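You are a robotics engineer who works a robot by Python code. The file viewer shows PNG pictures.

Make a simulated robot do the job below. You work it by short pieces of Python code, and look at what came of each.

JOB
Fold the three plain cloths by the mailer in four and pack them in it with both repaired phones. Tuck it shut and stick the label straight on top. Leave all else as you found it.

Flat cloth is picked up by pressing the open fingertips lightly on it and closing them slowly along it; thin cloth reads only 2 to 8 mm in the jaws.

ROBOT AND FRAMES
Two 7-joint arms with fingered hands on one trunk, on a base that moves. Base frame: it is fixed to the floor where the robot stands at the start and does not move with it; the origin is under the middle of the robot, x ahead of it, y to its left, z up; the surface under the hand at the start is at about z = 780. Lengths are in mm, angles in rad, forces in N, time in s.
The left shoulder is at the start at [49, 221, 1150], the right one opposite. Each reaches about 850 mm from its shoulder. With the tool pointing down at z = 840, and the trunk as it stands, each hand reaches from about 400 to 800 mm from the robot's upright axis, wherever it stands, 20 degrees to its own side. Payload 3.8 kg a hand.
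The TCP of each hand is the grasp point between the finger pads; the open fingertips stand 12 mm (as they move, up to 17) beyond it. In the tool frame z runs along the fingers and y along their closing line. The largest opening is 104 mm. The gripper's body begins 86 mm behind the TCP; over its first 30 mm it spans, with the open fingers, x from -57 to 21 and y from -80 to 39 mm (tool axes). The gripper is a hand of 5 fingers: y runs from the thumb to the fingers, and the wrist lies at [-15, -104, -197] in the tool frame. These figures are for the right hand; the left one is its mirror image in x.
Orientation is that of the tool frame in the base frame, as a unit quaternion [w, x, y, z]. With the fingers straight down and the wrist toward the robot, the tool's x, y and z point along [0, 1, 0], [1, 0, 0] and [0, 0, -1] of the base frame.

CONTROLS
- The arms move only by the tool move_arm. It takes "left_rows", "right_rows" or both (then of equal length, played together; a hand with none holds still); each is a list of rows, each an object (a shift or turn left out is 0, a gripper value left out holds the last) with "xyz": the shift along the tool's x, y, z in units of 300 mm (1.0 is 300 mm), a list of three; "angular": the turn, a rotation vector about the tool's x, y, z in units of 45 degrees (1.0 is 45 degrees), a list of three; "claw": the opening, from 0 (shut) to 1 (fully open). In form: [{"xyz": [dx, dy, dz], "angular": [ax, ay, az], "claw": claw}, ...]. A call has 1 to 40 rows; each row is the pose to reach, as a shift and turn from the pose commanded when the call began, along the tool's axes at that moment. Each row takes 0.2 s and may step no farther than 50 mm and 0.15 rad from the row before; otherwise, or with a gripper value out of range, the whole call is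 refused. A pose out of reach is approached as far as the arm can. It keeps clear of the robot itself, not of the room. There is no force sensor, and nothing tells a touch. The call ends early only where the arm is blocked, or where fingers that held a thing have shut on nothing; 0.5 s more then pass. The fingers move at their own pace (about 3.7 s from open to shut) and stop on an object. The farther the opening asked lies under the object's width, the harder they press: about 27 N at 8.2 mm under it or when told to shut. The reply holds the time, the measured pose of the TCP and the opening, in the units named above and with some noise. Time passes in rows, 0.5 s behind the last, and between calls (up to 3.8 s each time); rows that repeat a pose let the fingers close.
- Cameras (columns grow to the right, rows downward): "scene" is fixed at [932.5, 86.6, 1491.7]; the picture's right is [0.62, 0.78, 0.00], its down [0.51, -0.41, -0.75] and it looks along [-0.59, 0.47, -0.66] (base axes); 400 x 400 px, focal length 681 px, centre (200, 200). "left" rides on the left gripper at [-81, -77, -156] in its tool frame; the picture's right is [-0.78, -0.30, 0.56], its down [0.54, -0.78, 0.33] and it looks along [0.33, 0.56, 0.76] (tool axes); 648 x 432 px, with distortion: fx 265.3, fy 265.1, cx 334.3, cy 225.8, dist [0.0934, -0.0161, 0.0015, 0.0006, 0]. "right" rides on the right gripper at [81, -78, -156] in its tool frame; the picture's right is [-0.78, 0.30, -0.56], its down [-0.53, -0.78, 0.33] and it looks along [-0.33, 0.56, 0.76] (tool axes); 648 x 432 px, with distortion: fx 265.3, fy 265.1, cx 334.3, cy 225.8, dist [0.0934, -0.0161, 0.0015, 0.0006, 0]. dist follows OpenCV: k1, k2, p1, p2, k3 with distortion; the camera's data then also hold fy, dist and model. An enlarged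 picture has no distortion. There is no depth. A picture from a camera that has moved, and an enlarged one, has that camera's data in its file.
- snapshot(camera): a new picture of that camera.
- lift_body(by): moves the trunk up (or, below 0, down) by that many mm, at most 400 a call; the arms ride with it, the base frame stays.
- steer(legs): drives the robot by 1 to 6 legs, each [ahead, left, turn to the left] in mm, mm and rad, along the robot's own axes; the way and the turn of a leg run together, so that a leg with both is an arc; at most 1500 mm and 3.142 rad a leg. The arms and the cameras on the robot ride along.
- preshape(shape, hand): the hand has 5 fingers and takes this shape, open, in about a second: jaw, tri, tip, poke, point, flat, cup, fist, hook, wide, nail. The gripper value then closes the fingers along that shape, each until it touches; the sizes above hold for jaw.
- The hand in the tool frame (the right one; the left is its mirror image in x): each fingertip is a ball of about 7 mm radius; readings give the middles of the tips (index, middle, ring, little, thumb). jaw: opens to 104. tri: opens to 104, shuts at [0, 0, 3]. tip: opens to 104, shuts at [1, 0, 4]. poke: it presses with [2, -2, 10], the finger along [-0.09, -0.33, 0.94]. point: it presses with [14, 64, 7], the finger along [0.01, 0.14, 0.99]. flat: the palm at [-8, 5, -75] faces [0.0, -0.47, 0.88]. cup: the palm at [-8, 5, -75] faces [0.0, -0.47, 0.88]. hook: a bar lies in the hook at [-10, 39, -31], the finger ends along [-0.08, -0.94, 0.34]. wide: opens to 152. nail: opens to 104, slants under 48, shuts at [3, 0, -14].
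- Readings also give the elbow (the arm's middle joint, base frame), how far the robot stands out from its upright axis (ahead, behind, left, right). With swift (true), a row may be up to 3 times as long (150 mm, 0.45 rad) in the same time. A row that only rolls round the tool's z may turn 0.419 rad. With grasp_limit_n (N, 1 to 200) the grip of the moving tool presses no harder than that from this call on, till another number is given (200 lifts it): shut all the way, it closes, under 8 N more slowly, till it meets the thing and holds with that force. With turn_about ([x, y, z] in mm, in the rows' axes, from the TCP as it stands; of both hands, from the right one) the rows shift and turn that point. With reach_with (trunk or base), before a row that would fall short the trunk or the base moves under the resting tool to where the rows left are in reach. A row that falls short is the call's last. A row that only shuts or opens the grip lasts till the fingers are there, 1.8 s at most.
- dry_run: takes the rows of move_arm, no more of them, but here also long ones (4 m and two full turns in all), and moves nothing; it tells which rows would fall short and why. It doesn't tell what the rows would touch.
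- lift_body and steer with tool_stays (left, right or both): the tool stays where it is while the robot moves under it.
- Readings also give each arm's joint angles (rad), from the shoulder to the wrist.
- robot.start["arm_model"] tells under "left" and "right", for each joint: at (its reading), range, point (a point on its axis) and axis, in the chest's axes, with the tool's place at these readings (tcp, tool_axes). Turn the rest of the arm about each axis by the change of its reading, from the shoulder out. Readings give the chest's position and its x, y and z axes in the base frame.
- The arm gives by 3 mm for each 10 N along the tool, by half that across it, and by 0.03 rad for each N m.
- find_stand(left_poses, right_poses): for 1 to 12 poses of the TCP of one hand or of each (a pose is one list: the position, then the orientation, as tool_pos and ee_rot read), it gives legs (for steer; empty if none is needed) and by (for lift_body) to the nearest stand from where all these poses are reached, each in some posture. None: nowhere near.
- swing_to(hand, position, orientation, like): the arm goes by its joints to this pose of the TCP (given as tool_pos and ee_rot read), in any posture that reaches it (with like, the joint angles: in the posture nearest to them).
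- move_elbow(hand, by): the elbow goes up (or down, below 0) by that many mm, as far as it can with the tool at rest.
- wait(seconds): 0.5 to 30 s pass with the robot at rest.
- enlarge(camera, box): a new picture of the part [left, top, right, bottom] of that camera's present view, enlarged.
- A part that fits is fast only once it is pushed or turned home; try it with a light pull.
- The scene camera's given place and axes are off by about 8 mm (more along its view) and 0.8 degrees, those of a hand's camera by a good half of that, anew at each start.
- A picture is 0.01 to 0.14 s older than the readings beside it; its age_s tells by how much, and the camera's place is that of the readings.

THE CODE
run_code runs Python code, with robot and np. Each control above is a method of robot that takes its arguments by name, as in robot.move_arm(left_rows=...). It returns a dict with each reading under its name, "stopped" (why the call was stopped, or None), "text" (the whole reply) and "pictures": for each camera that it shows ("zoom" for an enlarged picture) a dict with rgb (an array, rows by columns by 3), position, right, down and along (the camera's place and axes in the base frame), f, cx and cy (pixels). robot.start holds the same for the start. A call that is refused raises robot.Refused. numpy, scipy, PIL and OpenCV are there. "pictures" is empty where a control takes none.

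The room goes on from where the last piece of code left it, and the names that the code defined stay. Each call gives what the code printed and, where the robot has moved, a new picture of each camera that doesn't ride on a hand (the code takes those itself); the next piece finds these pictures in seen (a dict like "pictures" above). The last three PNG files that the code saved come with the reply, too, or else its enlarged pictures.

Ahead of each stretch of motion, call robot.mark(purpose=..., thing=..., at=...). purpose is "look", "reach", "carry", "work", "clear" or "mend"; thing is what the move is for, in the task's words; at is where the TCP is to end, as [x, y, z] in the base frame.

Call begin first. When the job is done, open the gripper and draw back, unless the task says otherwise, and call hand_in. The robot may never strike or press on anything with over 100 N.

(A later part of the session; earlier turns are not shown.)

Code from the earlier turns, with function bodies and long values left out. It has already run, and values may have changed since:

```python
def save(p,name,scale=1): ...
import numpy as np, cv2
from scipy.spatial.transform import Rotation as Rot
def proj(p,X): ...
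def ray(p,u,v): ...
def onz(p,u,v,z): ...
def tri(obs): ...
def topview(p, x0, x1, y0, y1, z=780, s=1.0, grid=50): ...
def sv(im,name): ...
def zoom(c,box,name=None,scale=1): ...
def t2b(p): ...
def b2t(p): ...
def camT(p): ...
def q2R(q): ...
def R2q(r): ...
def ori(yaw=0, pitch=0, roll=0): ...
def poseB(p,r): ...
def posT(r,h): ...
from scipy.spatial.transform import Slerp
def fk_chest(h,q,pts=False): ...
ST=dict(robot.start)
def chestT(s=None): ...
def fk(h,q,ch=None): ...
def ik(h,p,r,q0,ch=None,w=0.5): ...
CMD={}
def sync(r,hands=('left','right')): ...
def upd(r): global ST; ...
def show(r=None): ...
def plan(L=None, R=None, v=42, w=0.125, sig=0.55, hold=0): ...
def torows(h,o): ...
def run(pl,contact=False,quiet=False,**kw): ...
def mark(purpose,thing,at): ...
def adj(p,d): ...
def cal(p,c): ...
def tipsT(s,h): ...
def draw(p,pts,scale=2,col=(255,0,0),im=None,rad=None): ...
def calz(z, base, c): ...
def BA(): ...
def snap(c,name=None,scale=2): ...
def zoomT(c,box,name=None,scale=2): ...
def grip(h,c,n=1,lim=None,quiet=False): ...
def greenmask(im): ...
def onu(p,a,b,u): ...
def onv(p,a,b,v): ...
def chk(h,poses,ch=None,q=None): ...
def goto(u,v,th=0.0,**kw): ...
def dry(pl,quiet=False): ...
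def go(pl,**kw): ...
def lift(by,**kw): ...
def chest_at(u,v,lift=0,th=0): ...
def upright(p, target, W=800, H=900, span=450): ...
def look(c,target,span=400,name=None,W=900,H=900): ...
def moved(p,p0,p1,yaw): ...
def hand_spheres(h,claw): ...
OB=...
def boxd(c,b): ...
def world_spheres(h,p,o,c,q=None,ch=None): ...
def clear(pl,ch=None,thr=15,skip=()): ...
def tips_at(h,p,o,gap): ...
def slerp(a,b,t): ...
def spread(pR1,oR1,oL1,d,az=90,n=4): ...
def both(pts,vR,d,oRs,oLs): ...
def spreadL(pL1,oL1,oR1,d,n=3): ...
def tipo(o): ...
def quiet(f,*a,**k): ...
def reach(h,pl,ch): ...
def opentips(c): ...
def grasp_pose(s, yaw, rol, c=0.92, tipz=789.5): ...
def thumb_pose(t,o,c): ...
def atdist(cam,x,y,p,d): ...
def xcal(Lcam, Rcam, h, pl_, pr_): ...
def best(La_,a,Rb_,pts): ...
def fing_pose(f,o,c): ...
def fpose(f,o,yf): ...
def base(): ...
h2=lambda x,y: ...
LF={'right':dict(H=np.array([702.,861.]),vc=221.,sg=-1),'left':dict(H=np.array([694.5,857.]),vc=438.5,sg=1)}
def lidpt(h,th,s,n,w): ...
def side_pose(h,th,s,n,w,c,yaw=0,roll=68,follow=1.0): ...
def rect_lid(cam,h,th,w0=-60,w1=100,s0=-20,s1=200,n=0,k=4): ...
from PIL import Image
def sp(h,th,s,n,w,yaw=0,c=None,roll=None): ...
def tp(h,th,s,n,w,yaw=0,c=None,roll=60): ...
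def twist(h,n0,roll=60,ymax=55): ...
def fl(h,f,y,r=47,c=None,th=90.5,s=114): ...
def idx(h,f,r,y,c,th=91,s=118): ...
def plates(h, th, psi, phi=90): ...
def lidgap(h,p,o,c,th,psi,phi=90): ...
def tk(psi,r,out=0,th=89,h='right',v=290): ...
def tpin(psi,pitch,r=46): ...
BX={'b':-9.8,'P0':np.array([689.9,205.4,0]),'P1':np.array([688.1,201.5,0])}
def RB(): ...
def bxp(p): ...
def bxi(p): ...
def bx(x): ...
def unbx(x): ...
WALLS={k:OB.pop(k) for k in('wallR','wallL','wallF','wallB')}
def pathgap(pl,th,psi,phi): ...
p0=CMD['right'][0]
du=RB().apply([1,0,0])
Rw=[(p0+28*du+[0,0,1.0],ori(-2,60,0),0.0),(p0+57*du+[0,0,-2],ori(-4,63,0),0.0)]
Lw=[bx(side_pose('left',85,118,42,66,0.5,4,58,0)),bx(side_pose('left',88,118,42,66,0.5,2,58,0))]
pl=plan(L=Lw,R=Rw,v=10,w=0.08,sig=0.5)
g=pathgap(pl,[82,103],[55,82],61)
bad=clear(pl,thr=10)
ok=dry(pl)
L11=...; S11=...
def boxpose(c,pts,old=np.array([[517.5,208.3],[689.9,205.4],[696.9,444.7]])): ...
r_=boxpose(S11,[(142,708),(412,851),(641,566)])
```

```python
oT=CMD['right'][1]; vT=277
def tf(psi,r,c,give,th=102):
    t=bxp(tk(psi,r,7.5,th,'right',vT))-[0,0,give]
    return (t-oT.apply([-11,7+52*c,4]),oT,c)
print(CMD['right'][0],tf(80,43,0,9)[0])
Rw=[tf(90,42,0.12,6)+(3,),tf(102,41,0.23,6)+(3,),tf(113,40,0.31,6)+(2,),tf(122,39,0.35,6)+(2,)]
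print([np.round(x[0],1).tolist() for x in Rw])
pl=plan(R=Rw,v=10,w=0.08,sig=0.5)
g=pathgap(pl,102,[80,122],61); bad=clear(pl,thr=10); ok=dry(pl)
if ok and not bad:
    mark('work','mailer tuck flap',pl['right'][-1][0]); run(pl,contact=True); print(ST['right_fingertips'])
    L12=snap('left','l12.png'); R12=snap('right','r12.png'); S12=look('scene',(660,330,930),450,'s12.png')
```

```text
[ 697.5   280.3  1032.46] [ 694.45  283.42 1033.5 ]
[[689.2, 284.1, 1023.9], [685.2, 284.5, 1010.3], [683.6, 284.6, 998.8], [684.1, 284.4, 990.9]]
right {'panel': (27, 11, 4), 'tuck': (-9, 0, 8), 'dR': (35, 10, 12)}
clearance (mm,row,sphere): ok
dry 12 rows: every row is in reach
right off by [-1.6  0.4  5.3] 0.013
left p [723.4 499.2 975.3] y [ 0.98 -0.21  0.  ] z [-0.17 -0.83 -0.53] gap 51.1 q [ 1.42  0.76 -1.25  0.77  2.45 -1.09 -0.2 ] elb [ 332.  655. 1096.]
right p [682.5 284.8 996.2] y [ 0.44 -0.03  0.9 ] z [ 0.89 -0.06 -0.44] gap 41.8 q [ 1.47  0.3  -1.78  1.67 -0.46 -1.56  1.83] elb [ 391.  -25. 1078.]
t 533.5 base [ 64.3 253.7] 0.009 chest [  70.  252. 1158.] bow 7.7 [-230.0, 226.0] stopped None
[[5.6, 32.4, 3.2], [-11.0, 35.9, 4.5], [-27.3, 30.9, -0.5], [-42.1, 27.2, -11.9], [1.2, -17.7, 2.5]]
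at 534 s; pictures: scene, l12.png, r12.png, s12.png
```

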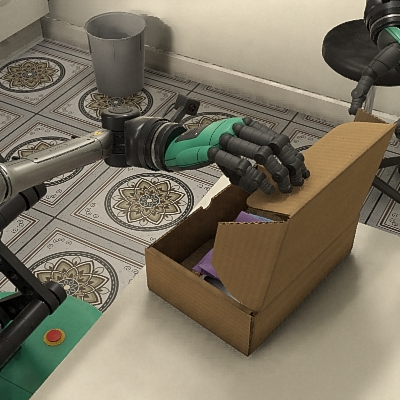

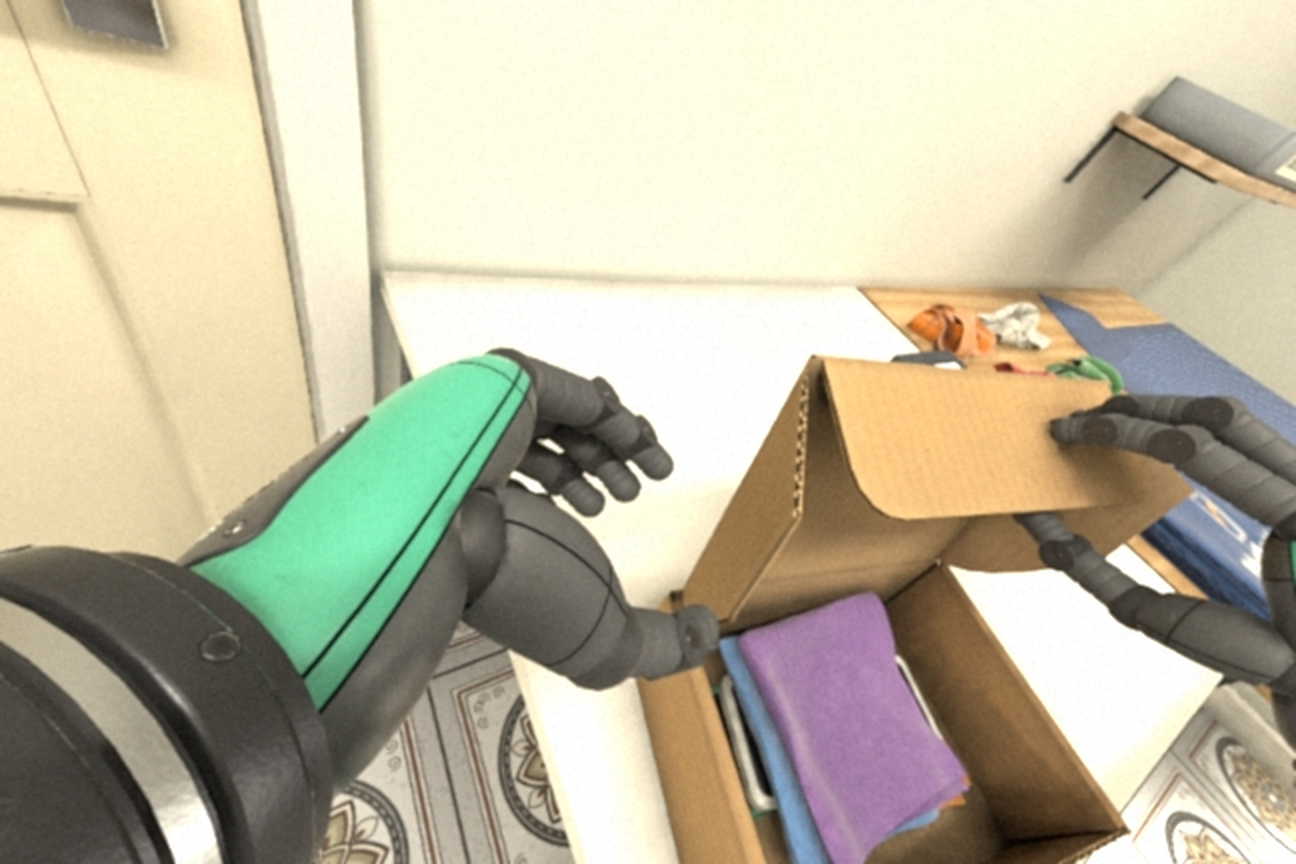

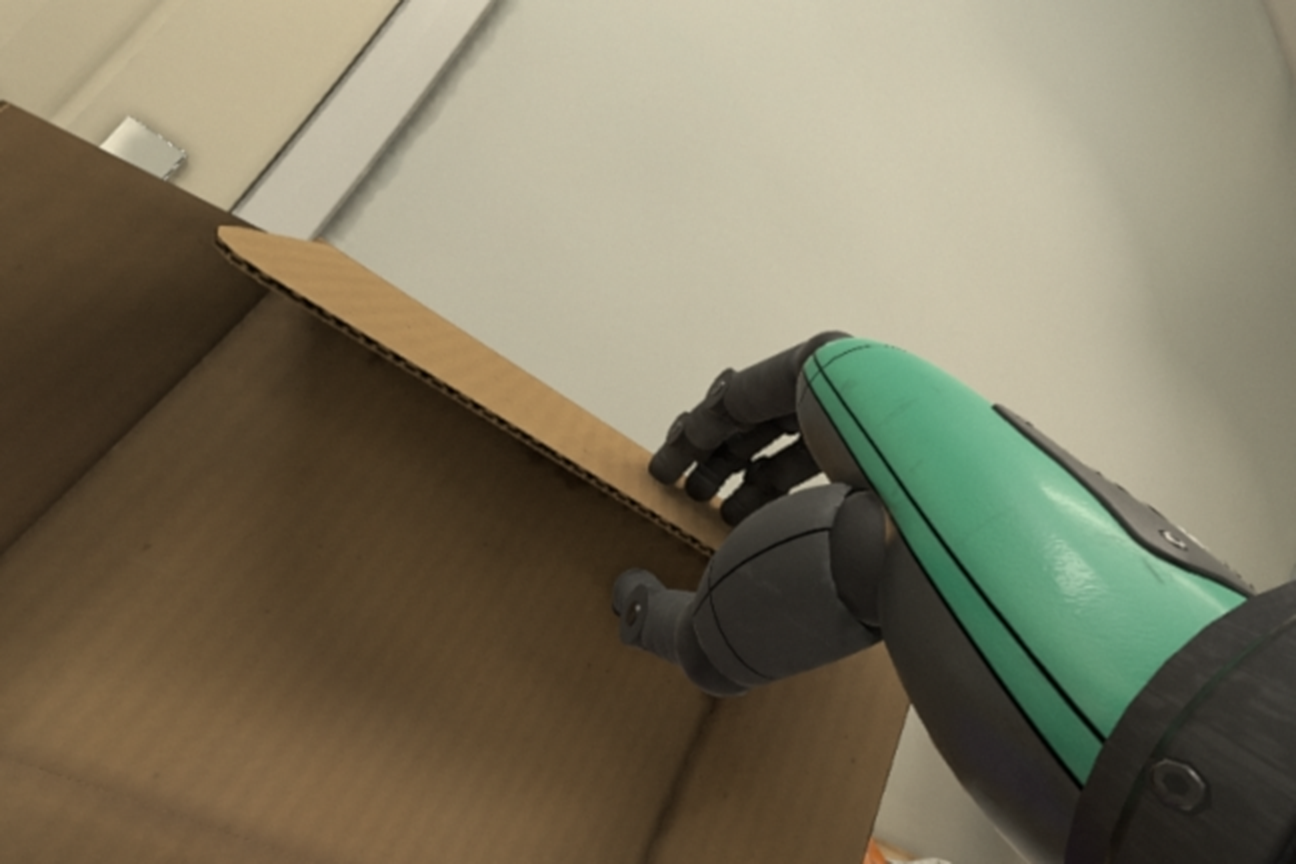

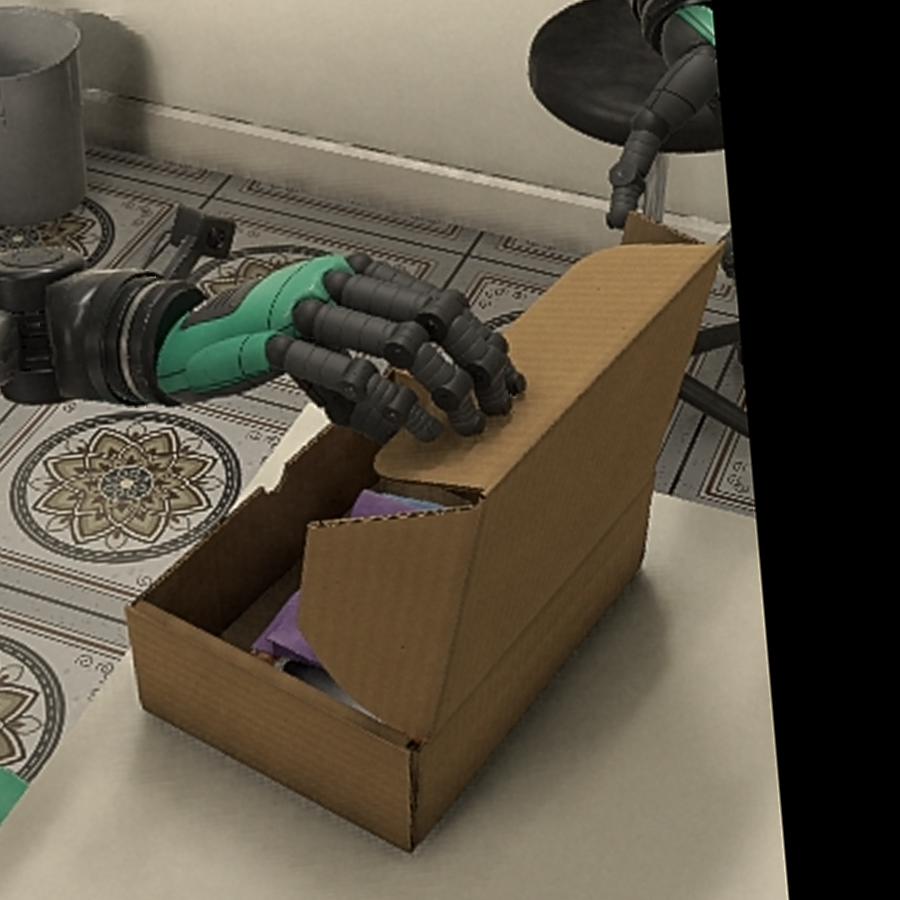

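```python
p0=CMD['right'][0]; du=RB().apply([1,0,0])
pl=plan(R=[(p0+[0,0,-14]+2*du,oT,0.35)],v=5,sig=0.5)
g=pathgap(pl,102,[107,126],61); bad=clear(pl,thr=10); ok=dry(pl)
if ok and not bad:
    mark('work','mailer tuck flap',pl['right'][-1][0]); run(pl,contact=True); print(ST['right_fingertips'])
    L13=snap('left','l13.png'); S13=look('scene',(660,330,930),450,'s13.png')
    print(np.round([bxi(p) for p in tipsT(ST,'right')],1))
```

```text
right {'panel': (22, 4, 4), 'tuck': (-8, 1, 12), 'dR': (32, 3, 12)}
clearance (mm,row,sphere): ok
dry 5 rows: every row is in reach
right off by [-1.8  0.4  3.4] 0.008
left p [723.6 499.6 975.1] y [ 0.98 -0.21  0.  ] z [-0.17 -0.83 -0.53] gap 51.1 q [ 1.42  0.76 -1.25  0.77  2.45 -1.09 -0.2 ] elb [ 332.  655. 1096.]
right p [684.2 284.4 980.3] y [ 0.45 -0.03  0.89] z [ 0.89 -0.06 -0.45] gap 40.3 q [ 1.44  0.29 -1.79  1.64 -0.48 -1.55  1.85] elb [ 389.  -22. 1071.]
t 535.0 base [ 64.3 253.8] 0.009 chest [  70.  252. 1158.] bow 7.7 [-230.0, 226.0] stopped None
[[6.2, 27.5, 2.8], [-11.1, 34.4, 3.6], [-27.7, 30.4, -0.3], [-42.1, 27.2, -11.9], [1.1, -16.1, 1.5]]
[[ 684.8  294.2 1003.6]
 [ 690.6  277.5 1009.5]
 [ 687.3  260.4 1007.7]
 [ 677.3  244.7 1010.1]
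 [ 664.9  286.6  965.2]]
at 536 s; pictures: scene, l13.png, s13.png
```

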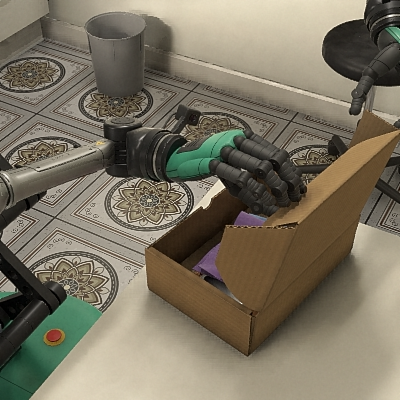

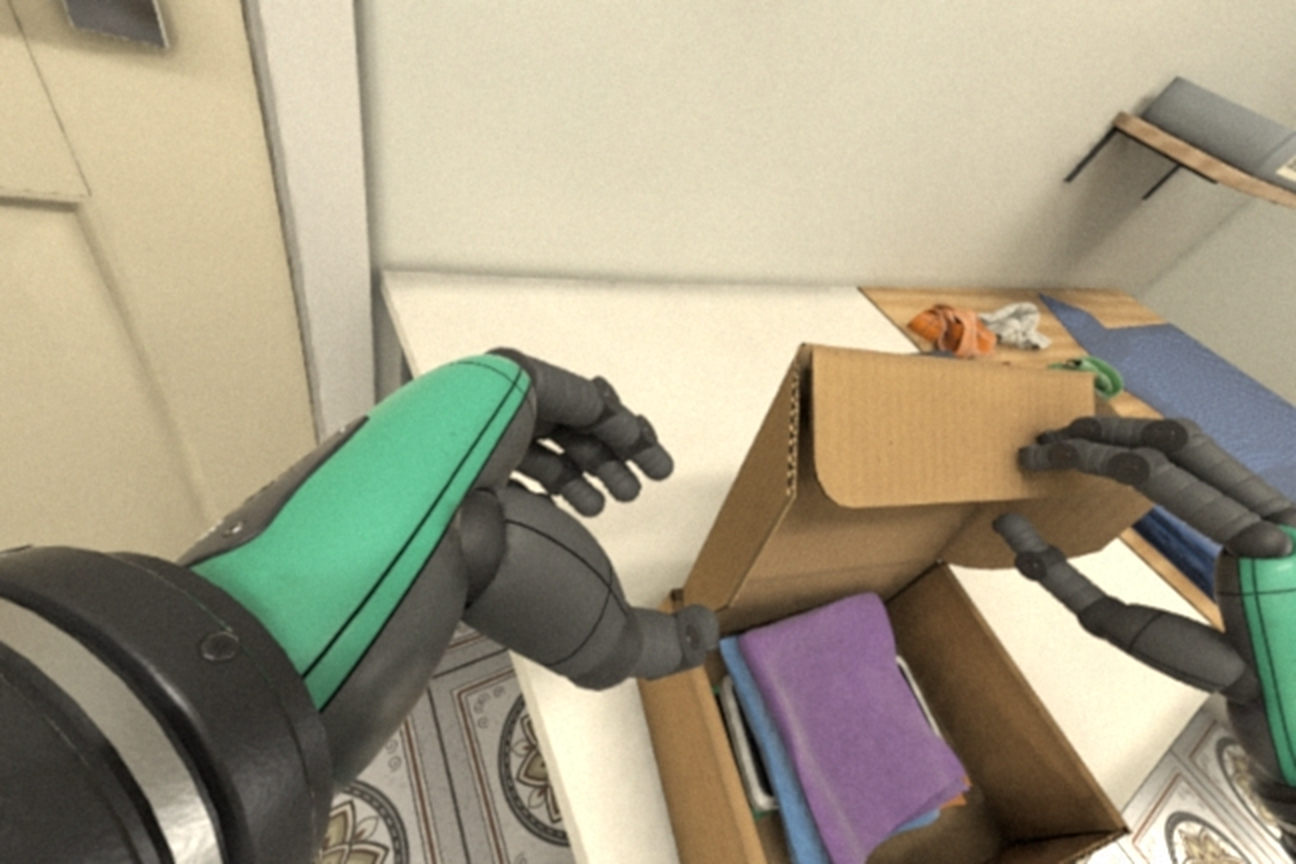

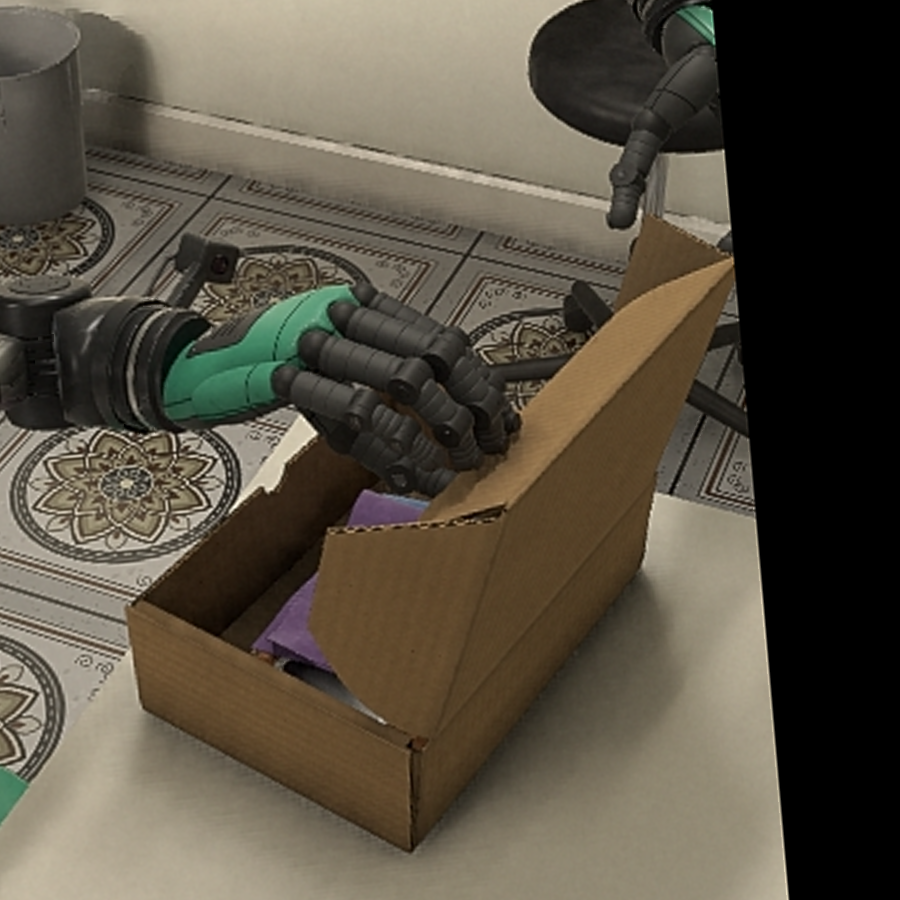

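```python
def sidep(h,th,n,w,c,yaw=18,s=118,roll=58): return bx(side_pose(h,th,s,n,w,c,yaw,roll))
def tuckp(th,psi,r=50,pitch=50,c=0.52,v=329,out=8.5):
    o=ori(0,pitch,0); t=tk(psi,r,out,th,'left',v); return bx((t-o.apply([0,-(52*c+7.5),2.5]),o,c))
def backp(th,s=75,v=310,roll=12,gap=9.5,zf=848,press=0):
    # right thumb on the panel, fingers behind the back wall
    t=lidpt('right',th,s,-8.5+press,0); t[1]=v; f=np.array([691.5+gap,v,zf]); d=f-t
    o=ori(0,np.degrees(np.arctan2(d[2],d[0])),roll); c=(np.linalg.norm(d)-15)/104
    return bx((t-o.apply([0,-(52*c+7.5),2.5]),o,float(c)))
SEQ={'left':[sidep('left',92,42,52,.5,14),sidep('left',92,48.5,1,.42),sidep('left',67,48.5,1,.42),sidep('left',42,48.5,1,.42),sidep('left',42,46,12,.42,27),bx(((520,440,1000),ori(5,45,-30),.5)),tuckp(42,66),tuckp(32,90),tuckp(22,108)],
 'right':[bx(((580,250,1030),ori(-15,40,20),.4)),bx(((610,150,1000),ori(-10,10,50),.4)),sidep('right',92,42,52,.5,14),sidep('right',92,48.5,1,.42),sidep('right',67,48.5,1,.42),sidep('right',42,48.5,1,.42),bx(((640,230,980),ori(0,5,35),.6)),backp(42),backp(22),((700,50,930),ori(0,35,0),.3),((792,-66,855),ori(0,55,0),.3),bx(((560,329,872),ori(0,50,0),0))]}
for b in [(100,265,-0.10),(115,254,0.0),(95,254,-0.17)]:
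    print(b); ch=chest_at(b[0],b[1],0,b[2])
    for h in SEQ:
        q=np.array(ST[h+'_joint angles']); row=[]; prev=(CMD[h][0],CMD[h][1])
        for x in SEQ[h]:
            for f in (0.33,0.66,1):
                q,e1,e2=ik(h,prev[0]*(1-f)+np.array(x[0])*f,Slerp([0,1],Rot.concatenate([prev[1],x[1]]))(f),q,ch)
            prev=(np.array(x[0]),x[1]); row.append(f"{e1:.0f}|{q[3]:.1f},{q[4]:.1f},{q[5]:.1f}")
        print(' ',h,'  '.join(row))
print([ (np.round(backp(t)[0]),backp(t)[1].apply([0,0,1]).round(2),round(backp(t)[2],2)) for t in (42,22)])
```

```text
(100, 265, -0.1)
  left 0|0.9,2.5,-1.2  0|1.1,2.5,-1.1  0|1.5,2.8,-0.8  0|1.6,2.8,-0.9  0|1.5,2.7,-1.0  0|2.5,2.7,0.1  28|2.5,2.8,0.4  5|2.5,2.8,0.4  0|2.4,2.8,0.3
  right 0|2.2,-0.1,-1.9  0|2.3,0.4,-0.8  0|1.6,1.7,-0.6  0|1.6,1.7,-0.6  0|1.9,1.1,-0.3  0|2.0,0.6,-0.1  0|2.0,0.5,-1.3  17|0.2,1.2,-1.5  0|0.7,1.0,-1.5  0|2.0,0.0,-0.9  0|1.3,-1.3,-0.4  0|1.6,-1.1,-1.5
(115, 254, 0.0)
  left 0|0.9,2.5,-1.2  0|1.0,2.5,-1.2  0|1.5,2.7,-0.9  0|1.6,2.8,-0.9  0|1.5,2.7,-1.0  0|2.4,2.8,0.1  25|2.5,2.8,0.5  3|2.5,2.8,0.4  0|2.4,2.8,0.3
  right 0|2.2,-0.3,-2.0  0|2.4,0.3,-0.9  0|1.8,1.5,-0.6  0|1.8,1.5,-0.6  0|2.1,0.9,-0.4  0|2.1,0.4,-0.1  0|2.1,0.4,-1.4  2|0.2,1.1,-1.6  0|1.0,1.0,-1.6  0|2.1,-0.0,-1.0  0|1.5,-1.1,-0.6  0|1.7,-1.1,-1.6
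(95, 254, -0.17)
  left 0|1.0,2.5,-1.2  0|1.1,2.5,-1.1  0|1.5,2.8,-0.9  0|1.6,2.8,-0.9  0|1.5,2.7,-1.0  0|2.5,1.5,-0.3  35|2.5,-0.9,-0.7  13|2.5,-0.8,-1.4  0|2.4,-0.8,-1.4
  right 0|2.1,-0.1,-1.8  0|2.2,0.4,-0.9  0|1.5,1.7,-0.7  0|1.5,1.6,-0.7  0|1.8,1.1,-0.4  0|1.9,0.7,-0.1  0|1.9,0.5,-1.3  27|0.2,1.7,-1.4  1|0.3,1.6,-1.3  0|1.9,0.0,-0.9  0|1.2,-1.1,-0.7  0|1.5,-0.6,-1.7
[(array([691., 307., 884.]), array([-0.69,  0.34, -0.64]), 0.74), (array([682., 308., 875.]), array([-0.48,  0.3 , -0.82]), 0.72)]
at 536 s; pictures: none, as the robot has not moved
```

```python
def tuckp(th,psi,r=50,pitch=50,c=0.52,v=333,out=8.5,yaw=0,roll=0):
    o=ori(yaw,pitch,roll); t=tk(psi,r,out,th,'right',v); return bx((t-o.apply([0,-(52*c+7.5),2.5]),o,c))
def backp(th,s=75,v=345,roll=-12,gap=9.5,zf=845,press=0):
    t=lidpt('left',th,s,-8.5+press,0); t[1]=v; f=np.array([688+gap,v,zf]); d=f-t
    o=ori(0,np.degrees(np.arctan2(d[2],d[0])),roll); c=(np.linalg.norm(d)-15)/104
    return bx((t-o.apply([0,-(52*c+7.5),2.5]),o,float(c)))
def seqchk(SEQ,ch=None):
    for h in SEQ:
        q=np.array(ST[h+'_joint angles']); row=[]; prev=(CMD[h][0],CMD[h][1])
        for x in SEQ[h]:
            for f in (0.2,0.4,0.6,0.8,1):
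                q,e1,e2=ik(h,prev[0]*(1-f)+np.array(x[0])*f,Slerp([0,1],Rot.concatenate([prev[1],x[1]]))(f),q,ch)
            prev=(np.array(x[0]),x[1]); row.append(f"{e1:.0f}|{q[3]:.1f},{q[4]:.1f},{q[5]:.1f}")
        print(' ',h,'  '.join(row))
for roll in (58,48,40):
  SEQ={'left':[sidep('left',92,42,52,.5,10,roll=roll),sidep('left',92,48.5,1,.42,14,roll=roll),sidep('left',67,48.5,1,.42,roll=roll),sidep('left',42,48.5,1,.42,roll=roll),sidep('left',42,46,12,.42,27,roll=roll),bx(((640,420,985),ori(0,5,-35),.6)),backp(42),backp(22)],
   'right':[bx(((580,250,1030),ori(-15,40,20),.4)),bx(((610,150,1000),ori(-10,10,50),.4)),sidep('right',92,42,52,.5,14,roll=roll),sidep('right',92,48.5,1,.42,roll=roll),sidep('right',67,48.5,1,.42,roll=roll),sidep('right',42,48.5,1,.42,roll=roll),bx(((520,200,1000),ori(0,45,25),.5)),tuckp(42,66),tuckp(32,90),tuckp(22,108),((620,100,930),ori(0,45,0),.3),((792,-66,855),ori(0,55,0),.3),bx(((560,329,872),ori(0,50,0),0))]}
  for b in [None,(85,254,-0.08)]:
    print(roll,b); seqchk(SEQ,None if b is None else chest_at(b[0],b[1],0,b[2]))
```

```text
58 None
  left 3|0.2,2.4,-1.4  0|0.6,2.4,-1.3  0|1.1,2.5,-1.0  0|1.3,2.8,-1.0  0|1.2,2.6,-1.1  0|1.5,1.8,-0.7  24|0.2,1.7,-1.5  0|0.6,1.5,-1.4
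  right 0|2.1,-0.1,-1.9  0|2.3,0.4,-0.8  0|1.6,1.8,-0.6  0|1.5,1.8,-0.6  0|1.8,1.1,-0.3  0|1.9,0.5,-0.0  0|2.5,-0.6,-0.9  0|1.8,-1.4,-1.1  0|1.7,-1.4,-1.1  0|1.6,-1.5,-1.1  0|2.2,-0.4,-0.8  0|1.2,-0.5,0.0  0|1.5,-1.7,-0.9
58 (85, 254, -0.08)
  left 0|0.9,2.5,-1.2  0|1.0,2.5,-1.1  0|1.4,2.7,-0.9  0|1.5,2.8,-0.9  0|1.4,2.7,-1.0  0|1.7,1.7,-0.8  4|0.2,1.5,-1.6  0|1.1,1.4,-1.4
  right 0|2.1,-0.1,-1.9  0|2.3,0.4,-0.9  0|1.6,1.7,-0.6  0|1.5,1.7,-0.6  0|1.9,1.0,-0.3  0|2.0,0.5,-0.1  0|2.5,-0.6,-0.9  0|1.8,-1.4,-1.1  0|1.7,-1.5,-1.1  0|1.6,-1.5,-1.1  0|2.2,-0.4,-0.8  0|1.2,-0.5,0.0  0|1.6,-1.7,-0.9
48 None
  left 0|0.5,2.3,-1.2  0|0.8,2.3,-1.2  0|1.3,2.5,-0.8  0|1.5,2.8,-0.7  0|1.4,2.7,-0.9  0|1.5,1.8,-0.7  24|0.2,1.7,-1.5  0|0.6,1.5,-1.4
  right 0|2.1,-0.1,-1.9  0|2.3,0.4,-0.8  0|1.6,1.6,-0.6  0|1.5,1.5,-0.7  0|1.9,0.7,-0.4  0|2.0,-0.1,-0.3  0|2.5,-0.6,-1.1  0|1.8,-1.1,-1.5  0|1.7,-1.2,-1.4  0|1.6,-1.2,-1.4  0|2.2,-0.5,-1.0  0|1.2,-1.5,-0.3  0|1.5,-1.2,-1.3
48 (85, 254, -0.08)
  left 0|1.0,2.3,-1.1  0|1.2,2.3,-1.0  0|1.5,2.6,-0.7  0|1.7,2.8,-0.7  0|1.6,2.7,-0.8  0|1.7,1.6,-0.8  4|0.2,1.5,-1.6  0|1.1,1.4,-1.4
  right 0|2.1,-0.1,-1.9  0|2.3,0.4,-0.9  0|1.6,1.5,-0.7  0|1.6,1.5,-0.7  0|2.0,0.7,-0.5  0|2.1,-0.1,-0.3  0|2.5,-0.6,-1.1  0|1.8,-1.2,-1.4  0|1.7,-1.2,-1.4  0|1.6,-1.2,-1.4  0|2.2,-0.5,-1.0  0|1.2,-1.5,-0.2  0|1.6,-1.3,-1.3
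40 None
  left 0|0.7,2.2,-1.1  0|0.9,2.2,-1.1  0|1.4,2.4,-0.7  0|1.6,2.8,-0.6  0|1.6,2.6,-0.7  0|1.5,1.8,-0.7  24|0.2,1.7,-1.5  0|0.6,1.5,-1.4
  right 0|2.1,-0.1,-1.9  0|2.3,0.4,-0.8  0|1.6,1.4,-0.7  0|1.6,1.4,-0.8  0|2.0,0.6,-0.6  0|2.1,-0.4,-0.5  0|2.5,-0.6,-1.3  0|1.8,-0.9,-1.7  0|1.7,-0.9,-1.6  0|1.6,-1.0,-1.6  0|2.2,-0.4,-1.1  0|1.2,-1.3,-0.4  0|1.5,-1.0,-1.5
40 (85, 254, -0.08)
  left 0|1.1,2.2,-1.0  0|1.2,2.2,-1.0  0|1.7,2.4,-0.6  0|1.8,2.8,-0.5  0|1.7,2.7,-0.6  0|1.7,1.6,-0.8  4|0.2,1.5,-1.6  0|1.1,1.4,-1.4
  right 0|2.1,-0.1,-1.9  0|2.3,0.4,-0.9  0|1.6,1.4,-0.8  0|1.6,1.4,-0.8  0|2.0,0.6,-0.6  0|2.1,-0.4,-0.5  0|2.5,-0.6,-1.2  0|1.8,-1.0,-1.6  0|1.7,-1.0,-1.6  0|1.6,-1.0,-1.6  0|2.2,-0.5,-1.1  0|1.2,-1.3,-0.4  0|1.6,-1.1,-1.4
at 536 s; pictures: none, as the robot has not moved
```

```python
RL3=45
Rw=[tf(102,45,0.35,4,103),tf(76,47,0.35,0,98),tf(56,62,0.35,0,93),bx(((592,255,1058),ori(4,52,6),0.38)),bx(((592,165,1030),ori(0,22,32),0.46)),bx(((655,140,1000),ori(-8,0,43),0.52)),sidep('right',93,42,53,.52,14,roll=RL3)]
Lw=[None,None,None,None,None,None,sidep('left',92,42,53,.52,11,roll=RL3)]
Lw[4]=bx(side_pose('left',89,118,42,64,0.52,6,52,0))
pl=plan(L=Lw,R=Rw,v=[14,16,22,30,36,36,25],w=0.125,sig=0.5)
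n=len(pl['right']); print(n)
k0=int(np.argmin([np.linalg.norm(x[0]-Rw[2][0]) for x in pl['right']])); print(k0)
for th,ps in((93,70),(96,62),(90,78)): g=pathgap({h:pl[h][k0:] for h in pl},th,ps,61)
g=pathgap({h:pl[h][:k0] for h in pl},[105,103,98,94],[130,102,76,70],61)
bad=clear(pl,thr=10); ok=dry(pl)
chk('right',[x[:2] for x in pl['right'][::2]]);
```

```text
21
5
left {'panel': (30, 15, 0), 'dL': (14, 15, 16)}
right {'panel': (28, 15, 0), 'tuck': (9, 0, 0), 'dR': (15, 14, 16)}
left {'panel': (27, 15, 0), 'dL': (12, 15, 16)}
right {'panel': (24, 15, 0), 'tuck': (-4, 0, 4), 'dR': (13, 14, 16)}
left {'panel': (34, 15, 0), 'dL': (17, 15, 16)}
right {'panel': (32, 15, 0), 'tuck': (7, 0, 16), 'dR': (18, 14, 16)}
left {'dL': (23, 4, 16)}
right {'panel': (29, 3, 4), 'tuck': (-9, 2, 12), 'dR': (37, 0, 12)}
clearance (mm,row,sphere): ok
dry 21 rows: every row is in reach
right [685. 284. 982.] err 0.0 0.0 q [ 1.44  0.29 -1.79  1.64 -0.47 -1.55  1.84] elb [ 388.  -22. 1072.] wr [462. 285. 978.]
right [ 681.  285. 1007.] err 0.0 0.0 q [ 1.48  0.31 -1.76  1.7  -0.44 -1.56  1.8 ] elb [ 390.  -27. 1083.] wr [ 457.  286. 1004.]
right [ 665.  288. 1036.] err 0.0 0.0 q [ 1.51  0.32 -1.73  1.79 -0.4  -1.6   1.74] elb [ 392.  -31. 1094.] wr [ 442.  289. 1032.]
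right [ 625.  278. 1054.] err 0.0 0.0 q [ 1.53  0.41 -1.65  2.   -0.27 -1.67  1.67] elb [ 388.  -54. 1103.] wr [ 402.  273. 1074.]
right [ 598.  250. 1052.] err 0.0 0.0 q [ 1.51  0.58 -1.54  2.19 -0.07 -1.6   1.69] elb [ 368. -102. 1103.] wr [ 382.  227. 1108.]
right [ 592.  218. 1042.] err 0.0 0.0 q [ 1.47  0.8  -1.44  2.29  0.14 -1.39  1.76] elb [ 333. -155. 1105.] wr [ 391.  168. 1127.]
right [ 587.  187. 1032.] err 0.0 0.0 q [ 1.45  1.01 -1.36  2.32  0.38 -1.12  1.79] elb [ 288. -199. 1113.] wr [ 406.  107. 1137.]
right [ 609.  164. 1017.] err 0.0 0.0 q [ 1.43  1.07 -1.33  2.19  0.62 -0.95  1.78] elb [ 275. -209. 1115.] wr [ 446.   71. 1138.]
right [ 640.  147. 1001.] err 0.0 0.0 q [ 1.43  1.05 -1.31  2.01  0.88 -0.84  1.7 ] elb [ 279. -206. 1113.] wr [ 495.   41. 1134.]
right [666. 159. 989.] err 0.0 0.0 q [ 1.4   0.96 -1.29  1.77  1.25 -0.69  1.22] elb [ 298. -190. 1104.] wr [ 550.   21. 1121.]
right [682. 169. 983.] err 0.0 0.0 q [ 1.36  0.86 -1.22  1.58  1.53 -0.71  0.83] elb [ 316. -170. 1091.] wr [ 589.   13. 1113.]
at 536 s; pictures: scene
```

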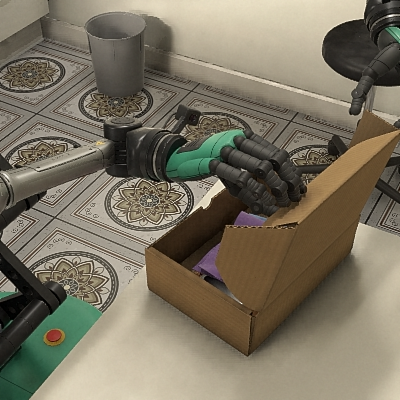

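```python
pl=plan(R=Rw[:3],v=[9,10,14],w=0.125,sig=0.5)
if dry(pl):
    mark('clear','mailer tuck flap',pl['right'][-1][0]); run(pl)
    L14=snap('left','l14.png'); S14=look('scene',(660,330,930),450,'s14.png')
```

```text
dry 10 rows: every row is in reach
left p [724.3 499.6 974.7] y [ 0.98 -0.21 -0.  ] z [-0.18 -0.83 -0.53] gap 51.1 q [ 1.42  0.76 -1.25  0.77  2.45 -1.09 -0.2 ] elb [ 332.  655. 1096.]
right p [ 652.8  290.7 1050.3] y [ 0.45 -0.03  0.89] z [ 0.89 -0.06 -0.45] gap 36.6 q [ 1.54  0.32 -1.72  1.84 -0.37 -1.65  1.7 ] elb [ 395.  -31. 1101.]
t 538.5 base [ 64.3 253.7] 0.009 chest [  72.  252. 1157.] bow 7.8 [-230.0, 226.0] stopped None
at 539 s; pictures: scene, l14.png, s14.png
```

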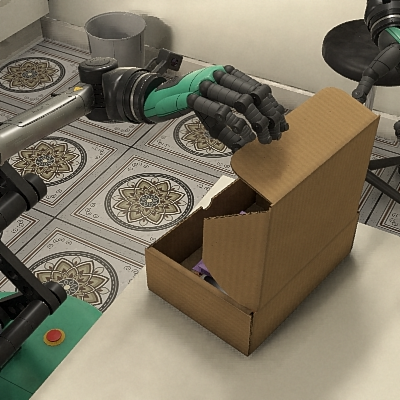

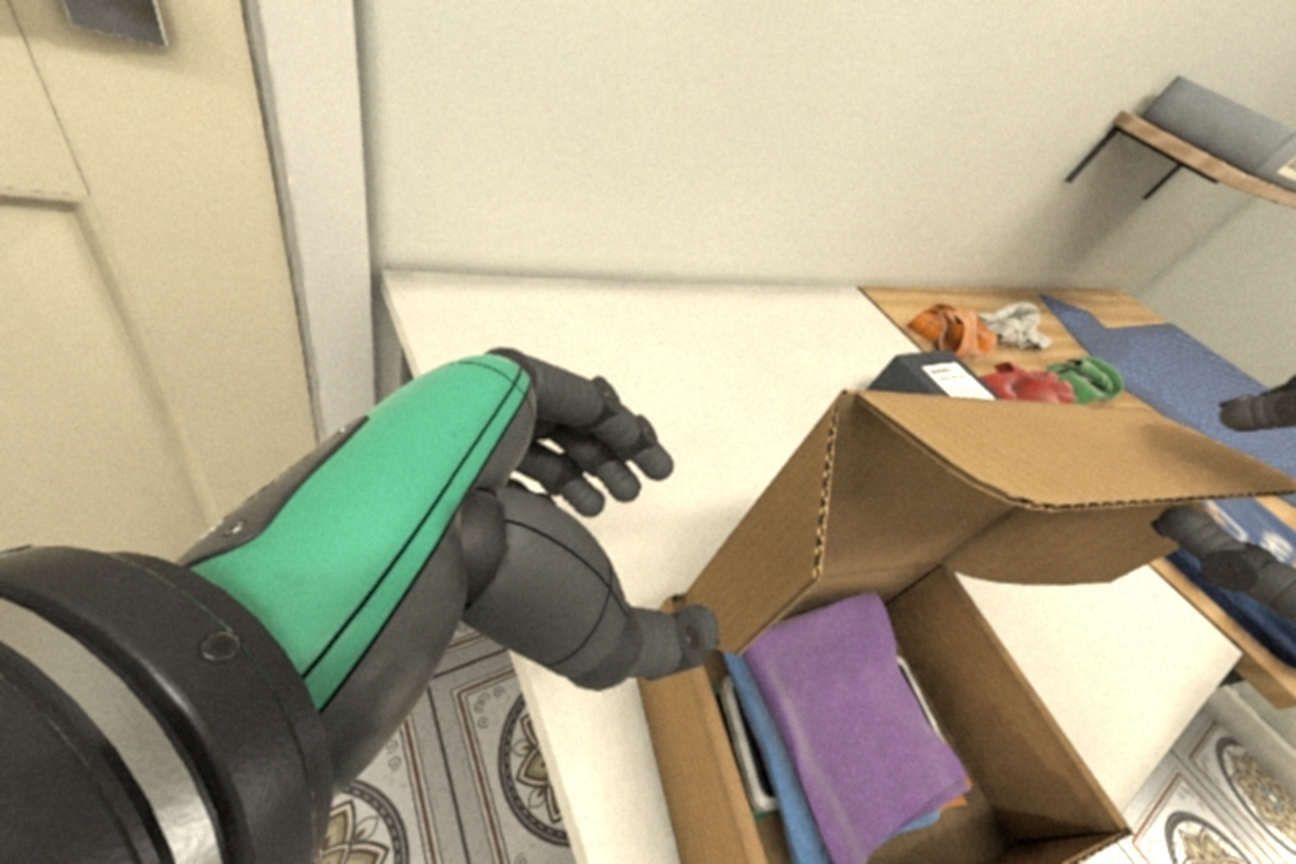

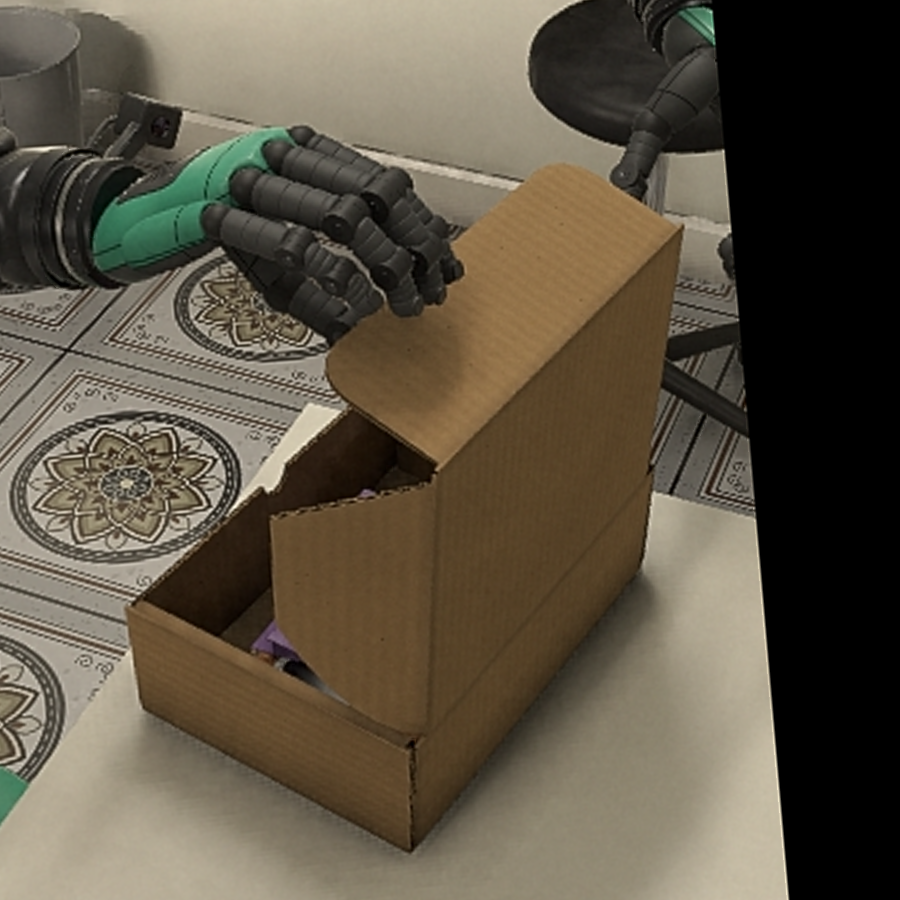

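```python
def outline(h,th,psi,phi):
    P=lambda s,n,v: np.r_[lidpt(h,th,s,n,0)[0],v,lidpt(h,th,s,n,0)[2]]
    Ls=[[P(0,0,217),P(166.5,0,217),P(166.5,0,440),P(0,0,440),P(0,0,217)]]
    Ls.append([tk(psi,r,0,th,h,v) for r,v in[(0,221),(45,221),(60,227),(67,243),(67,414),(60,430),(45,436),(0,436)]])
    f=np.radians(phi)
    for vc,sg in((219,-1),(438,1)):
        Ls.append([P(s,r*np.sin(f),vc+sg*r*np.cos(f)) for r,s in[(0,163),(67,136),(67,72),(50,40),(30,15),(10,3),(0,3)]])
    H=LF[h]['H']; dv=0 if h=='right' else -3
    Ls.append([np.array([H[0]+a,b+dv,H[1]]) for a,b in[(0,208),(-172,208),(-172,454),(0,454)]])
    return Ls
def ov(cam,h,th,psi,phi,name,scale=1):
    im=cam['rgb'].copy() if scale==1 else cv2.resize(cam['rgb'],None,fx=scale,fy=scale,interpolation=cv2.INTER_CUBIC)
    for Ln in outline(h,th,psi,phi):
        for a,b in zip(Ln[:-1],Ln[1:]):
            uv=proj(cam,np.array([bxp(a+(b-a)*t) for t in np.linspace(0,1,12)]))*scale
            for x,y in zip(uv[:-1],uv[1:]):
                if np.all(np.isfinite([x,y])) and np.abs([x,y]).max()<4000: cv2.line(im,tuple(int(round(z)) for z in x),tuple(int(round(z)) for z in y),(255,0,0),1,cv2.LINE_AA)
    Image.fromarray(im).save(name)
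pl=plan(L=Lw[3:],R=Rw[3:],v=[28,36,36,25],w=0.125,sig=0.5)
g=pathgap(pl,93,73,61); bad=clear(pl,thr=10)
if not bad and min(v[0] for h in g for v in g[h].values())>=5 and dry(pl):
    mark('reach','mailer dust flaps and lid',pl['right'][-1][0]); run(pl)
    L15=snap('left'); R15=snap('right'); S15=look('scene',(660,330,930),450)
    ov(L15,'left',93,73,61,'l15.png',2); ov(R15,'right',93,73,61,'r15.png',2); ov(S15,'right',93,73,61,'s15.png')
```

```text
left {'panel': (30, 15, 0), 'dL': (14, 15, 16)}
right {'panel': (28, 15, 0), 'tuck': (14, 0, 0), 'dR': (15, 14, 16)}
clearance (mm,row,sphere): ok
dry 16 rows: every row is in reach
left p [732.8 478.5 978.5] y [ 0.93 -0.37 -0.  ] z [-0.26 -0.65 -0.71] gap 53.6 q [ 1.56  0.58 -1.32  0.56  2.3  -1.24 -0.33] elb [ 365.  613. 1121.]
right p [681.1 169.  981.8] y [ 1.    0.06 -0.02] z [-0.05  0.71 -0.7 ] gap 52.5 q [ 1.43  0.88 -1.31  1.59  1.57 -0.67  0.84] elb [ 316. -174. 1102.]
t 542.8 base [ 64.3 253.7] 0.009 chest [  72.  252. 1157.] bow 7.8 [-230.0, 226.0] stopped None
at 543 s; pictures: scene, l15.png, r15.png, s15.png
```

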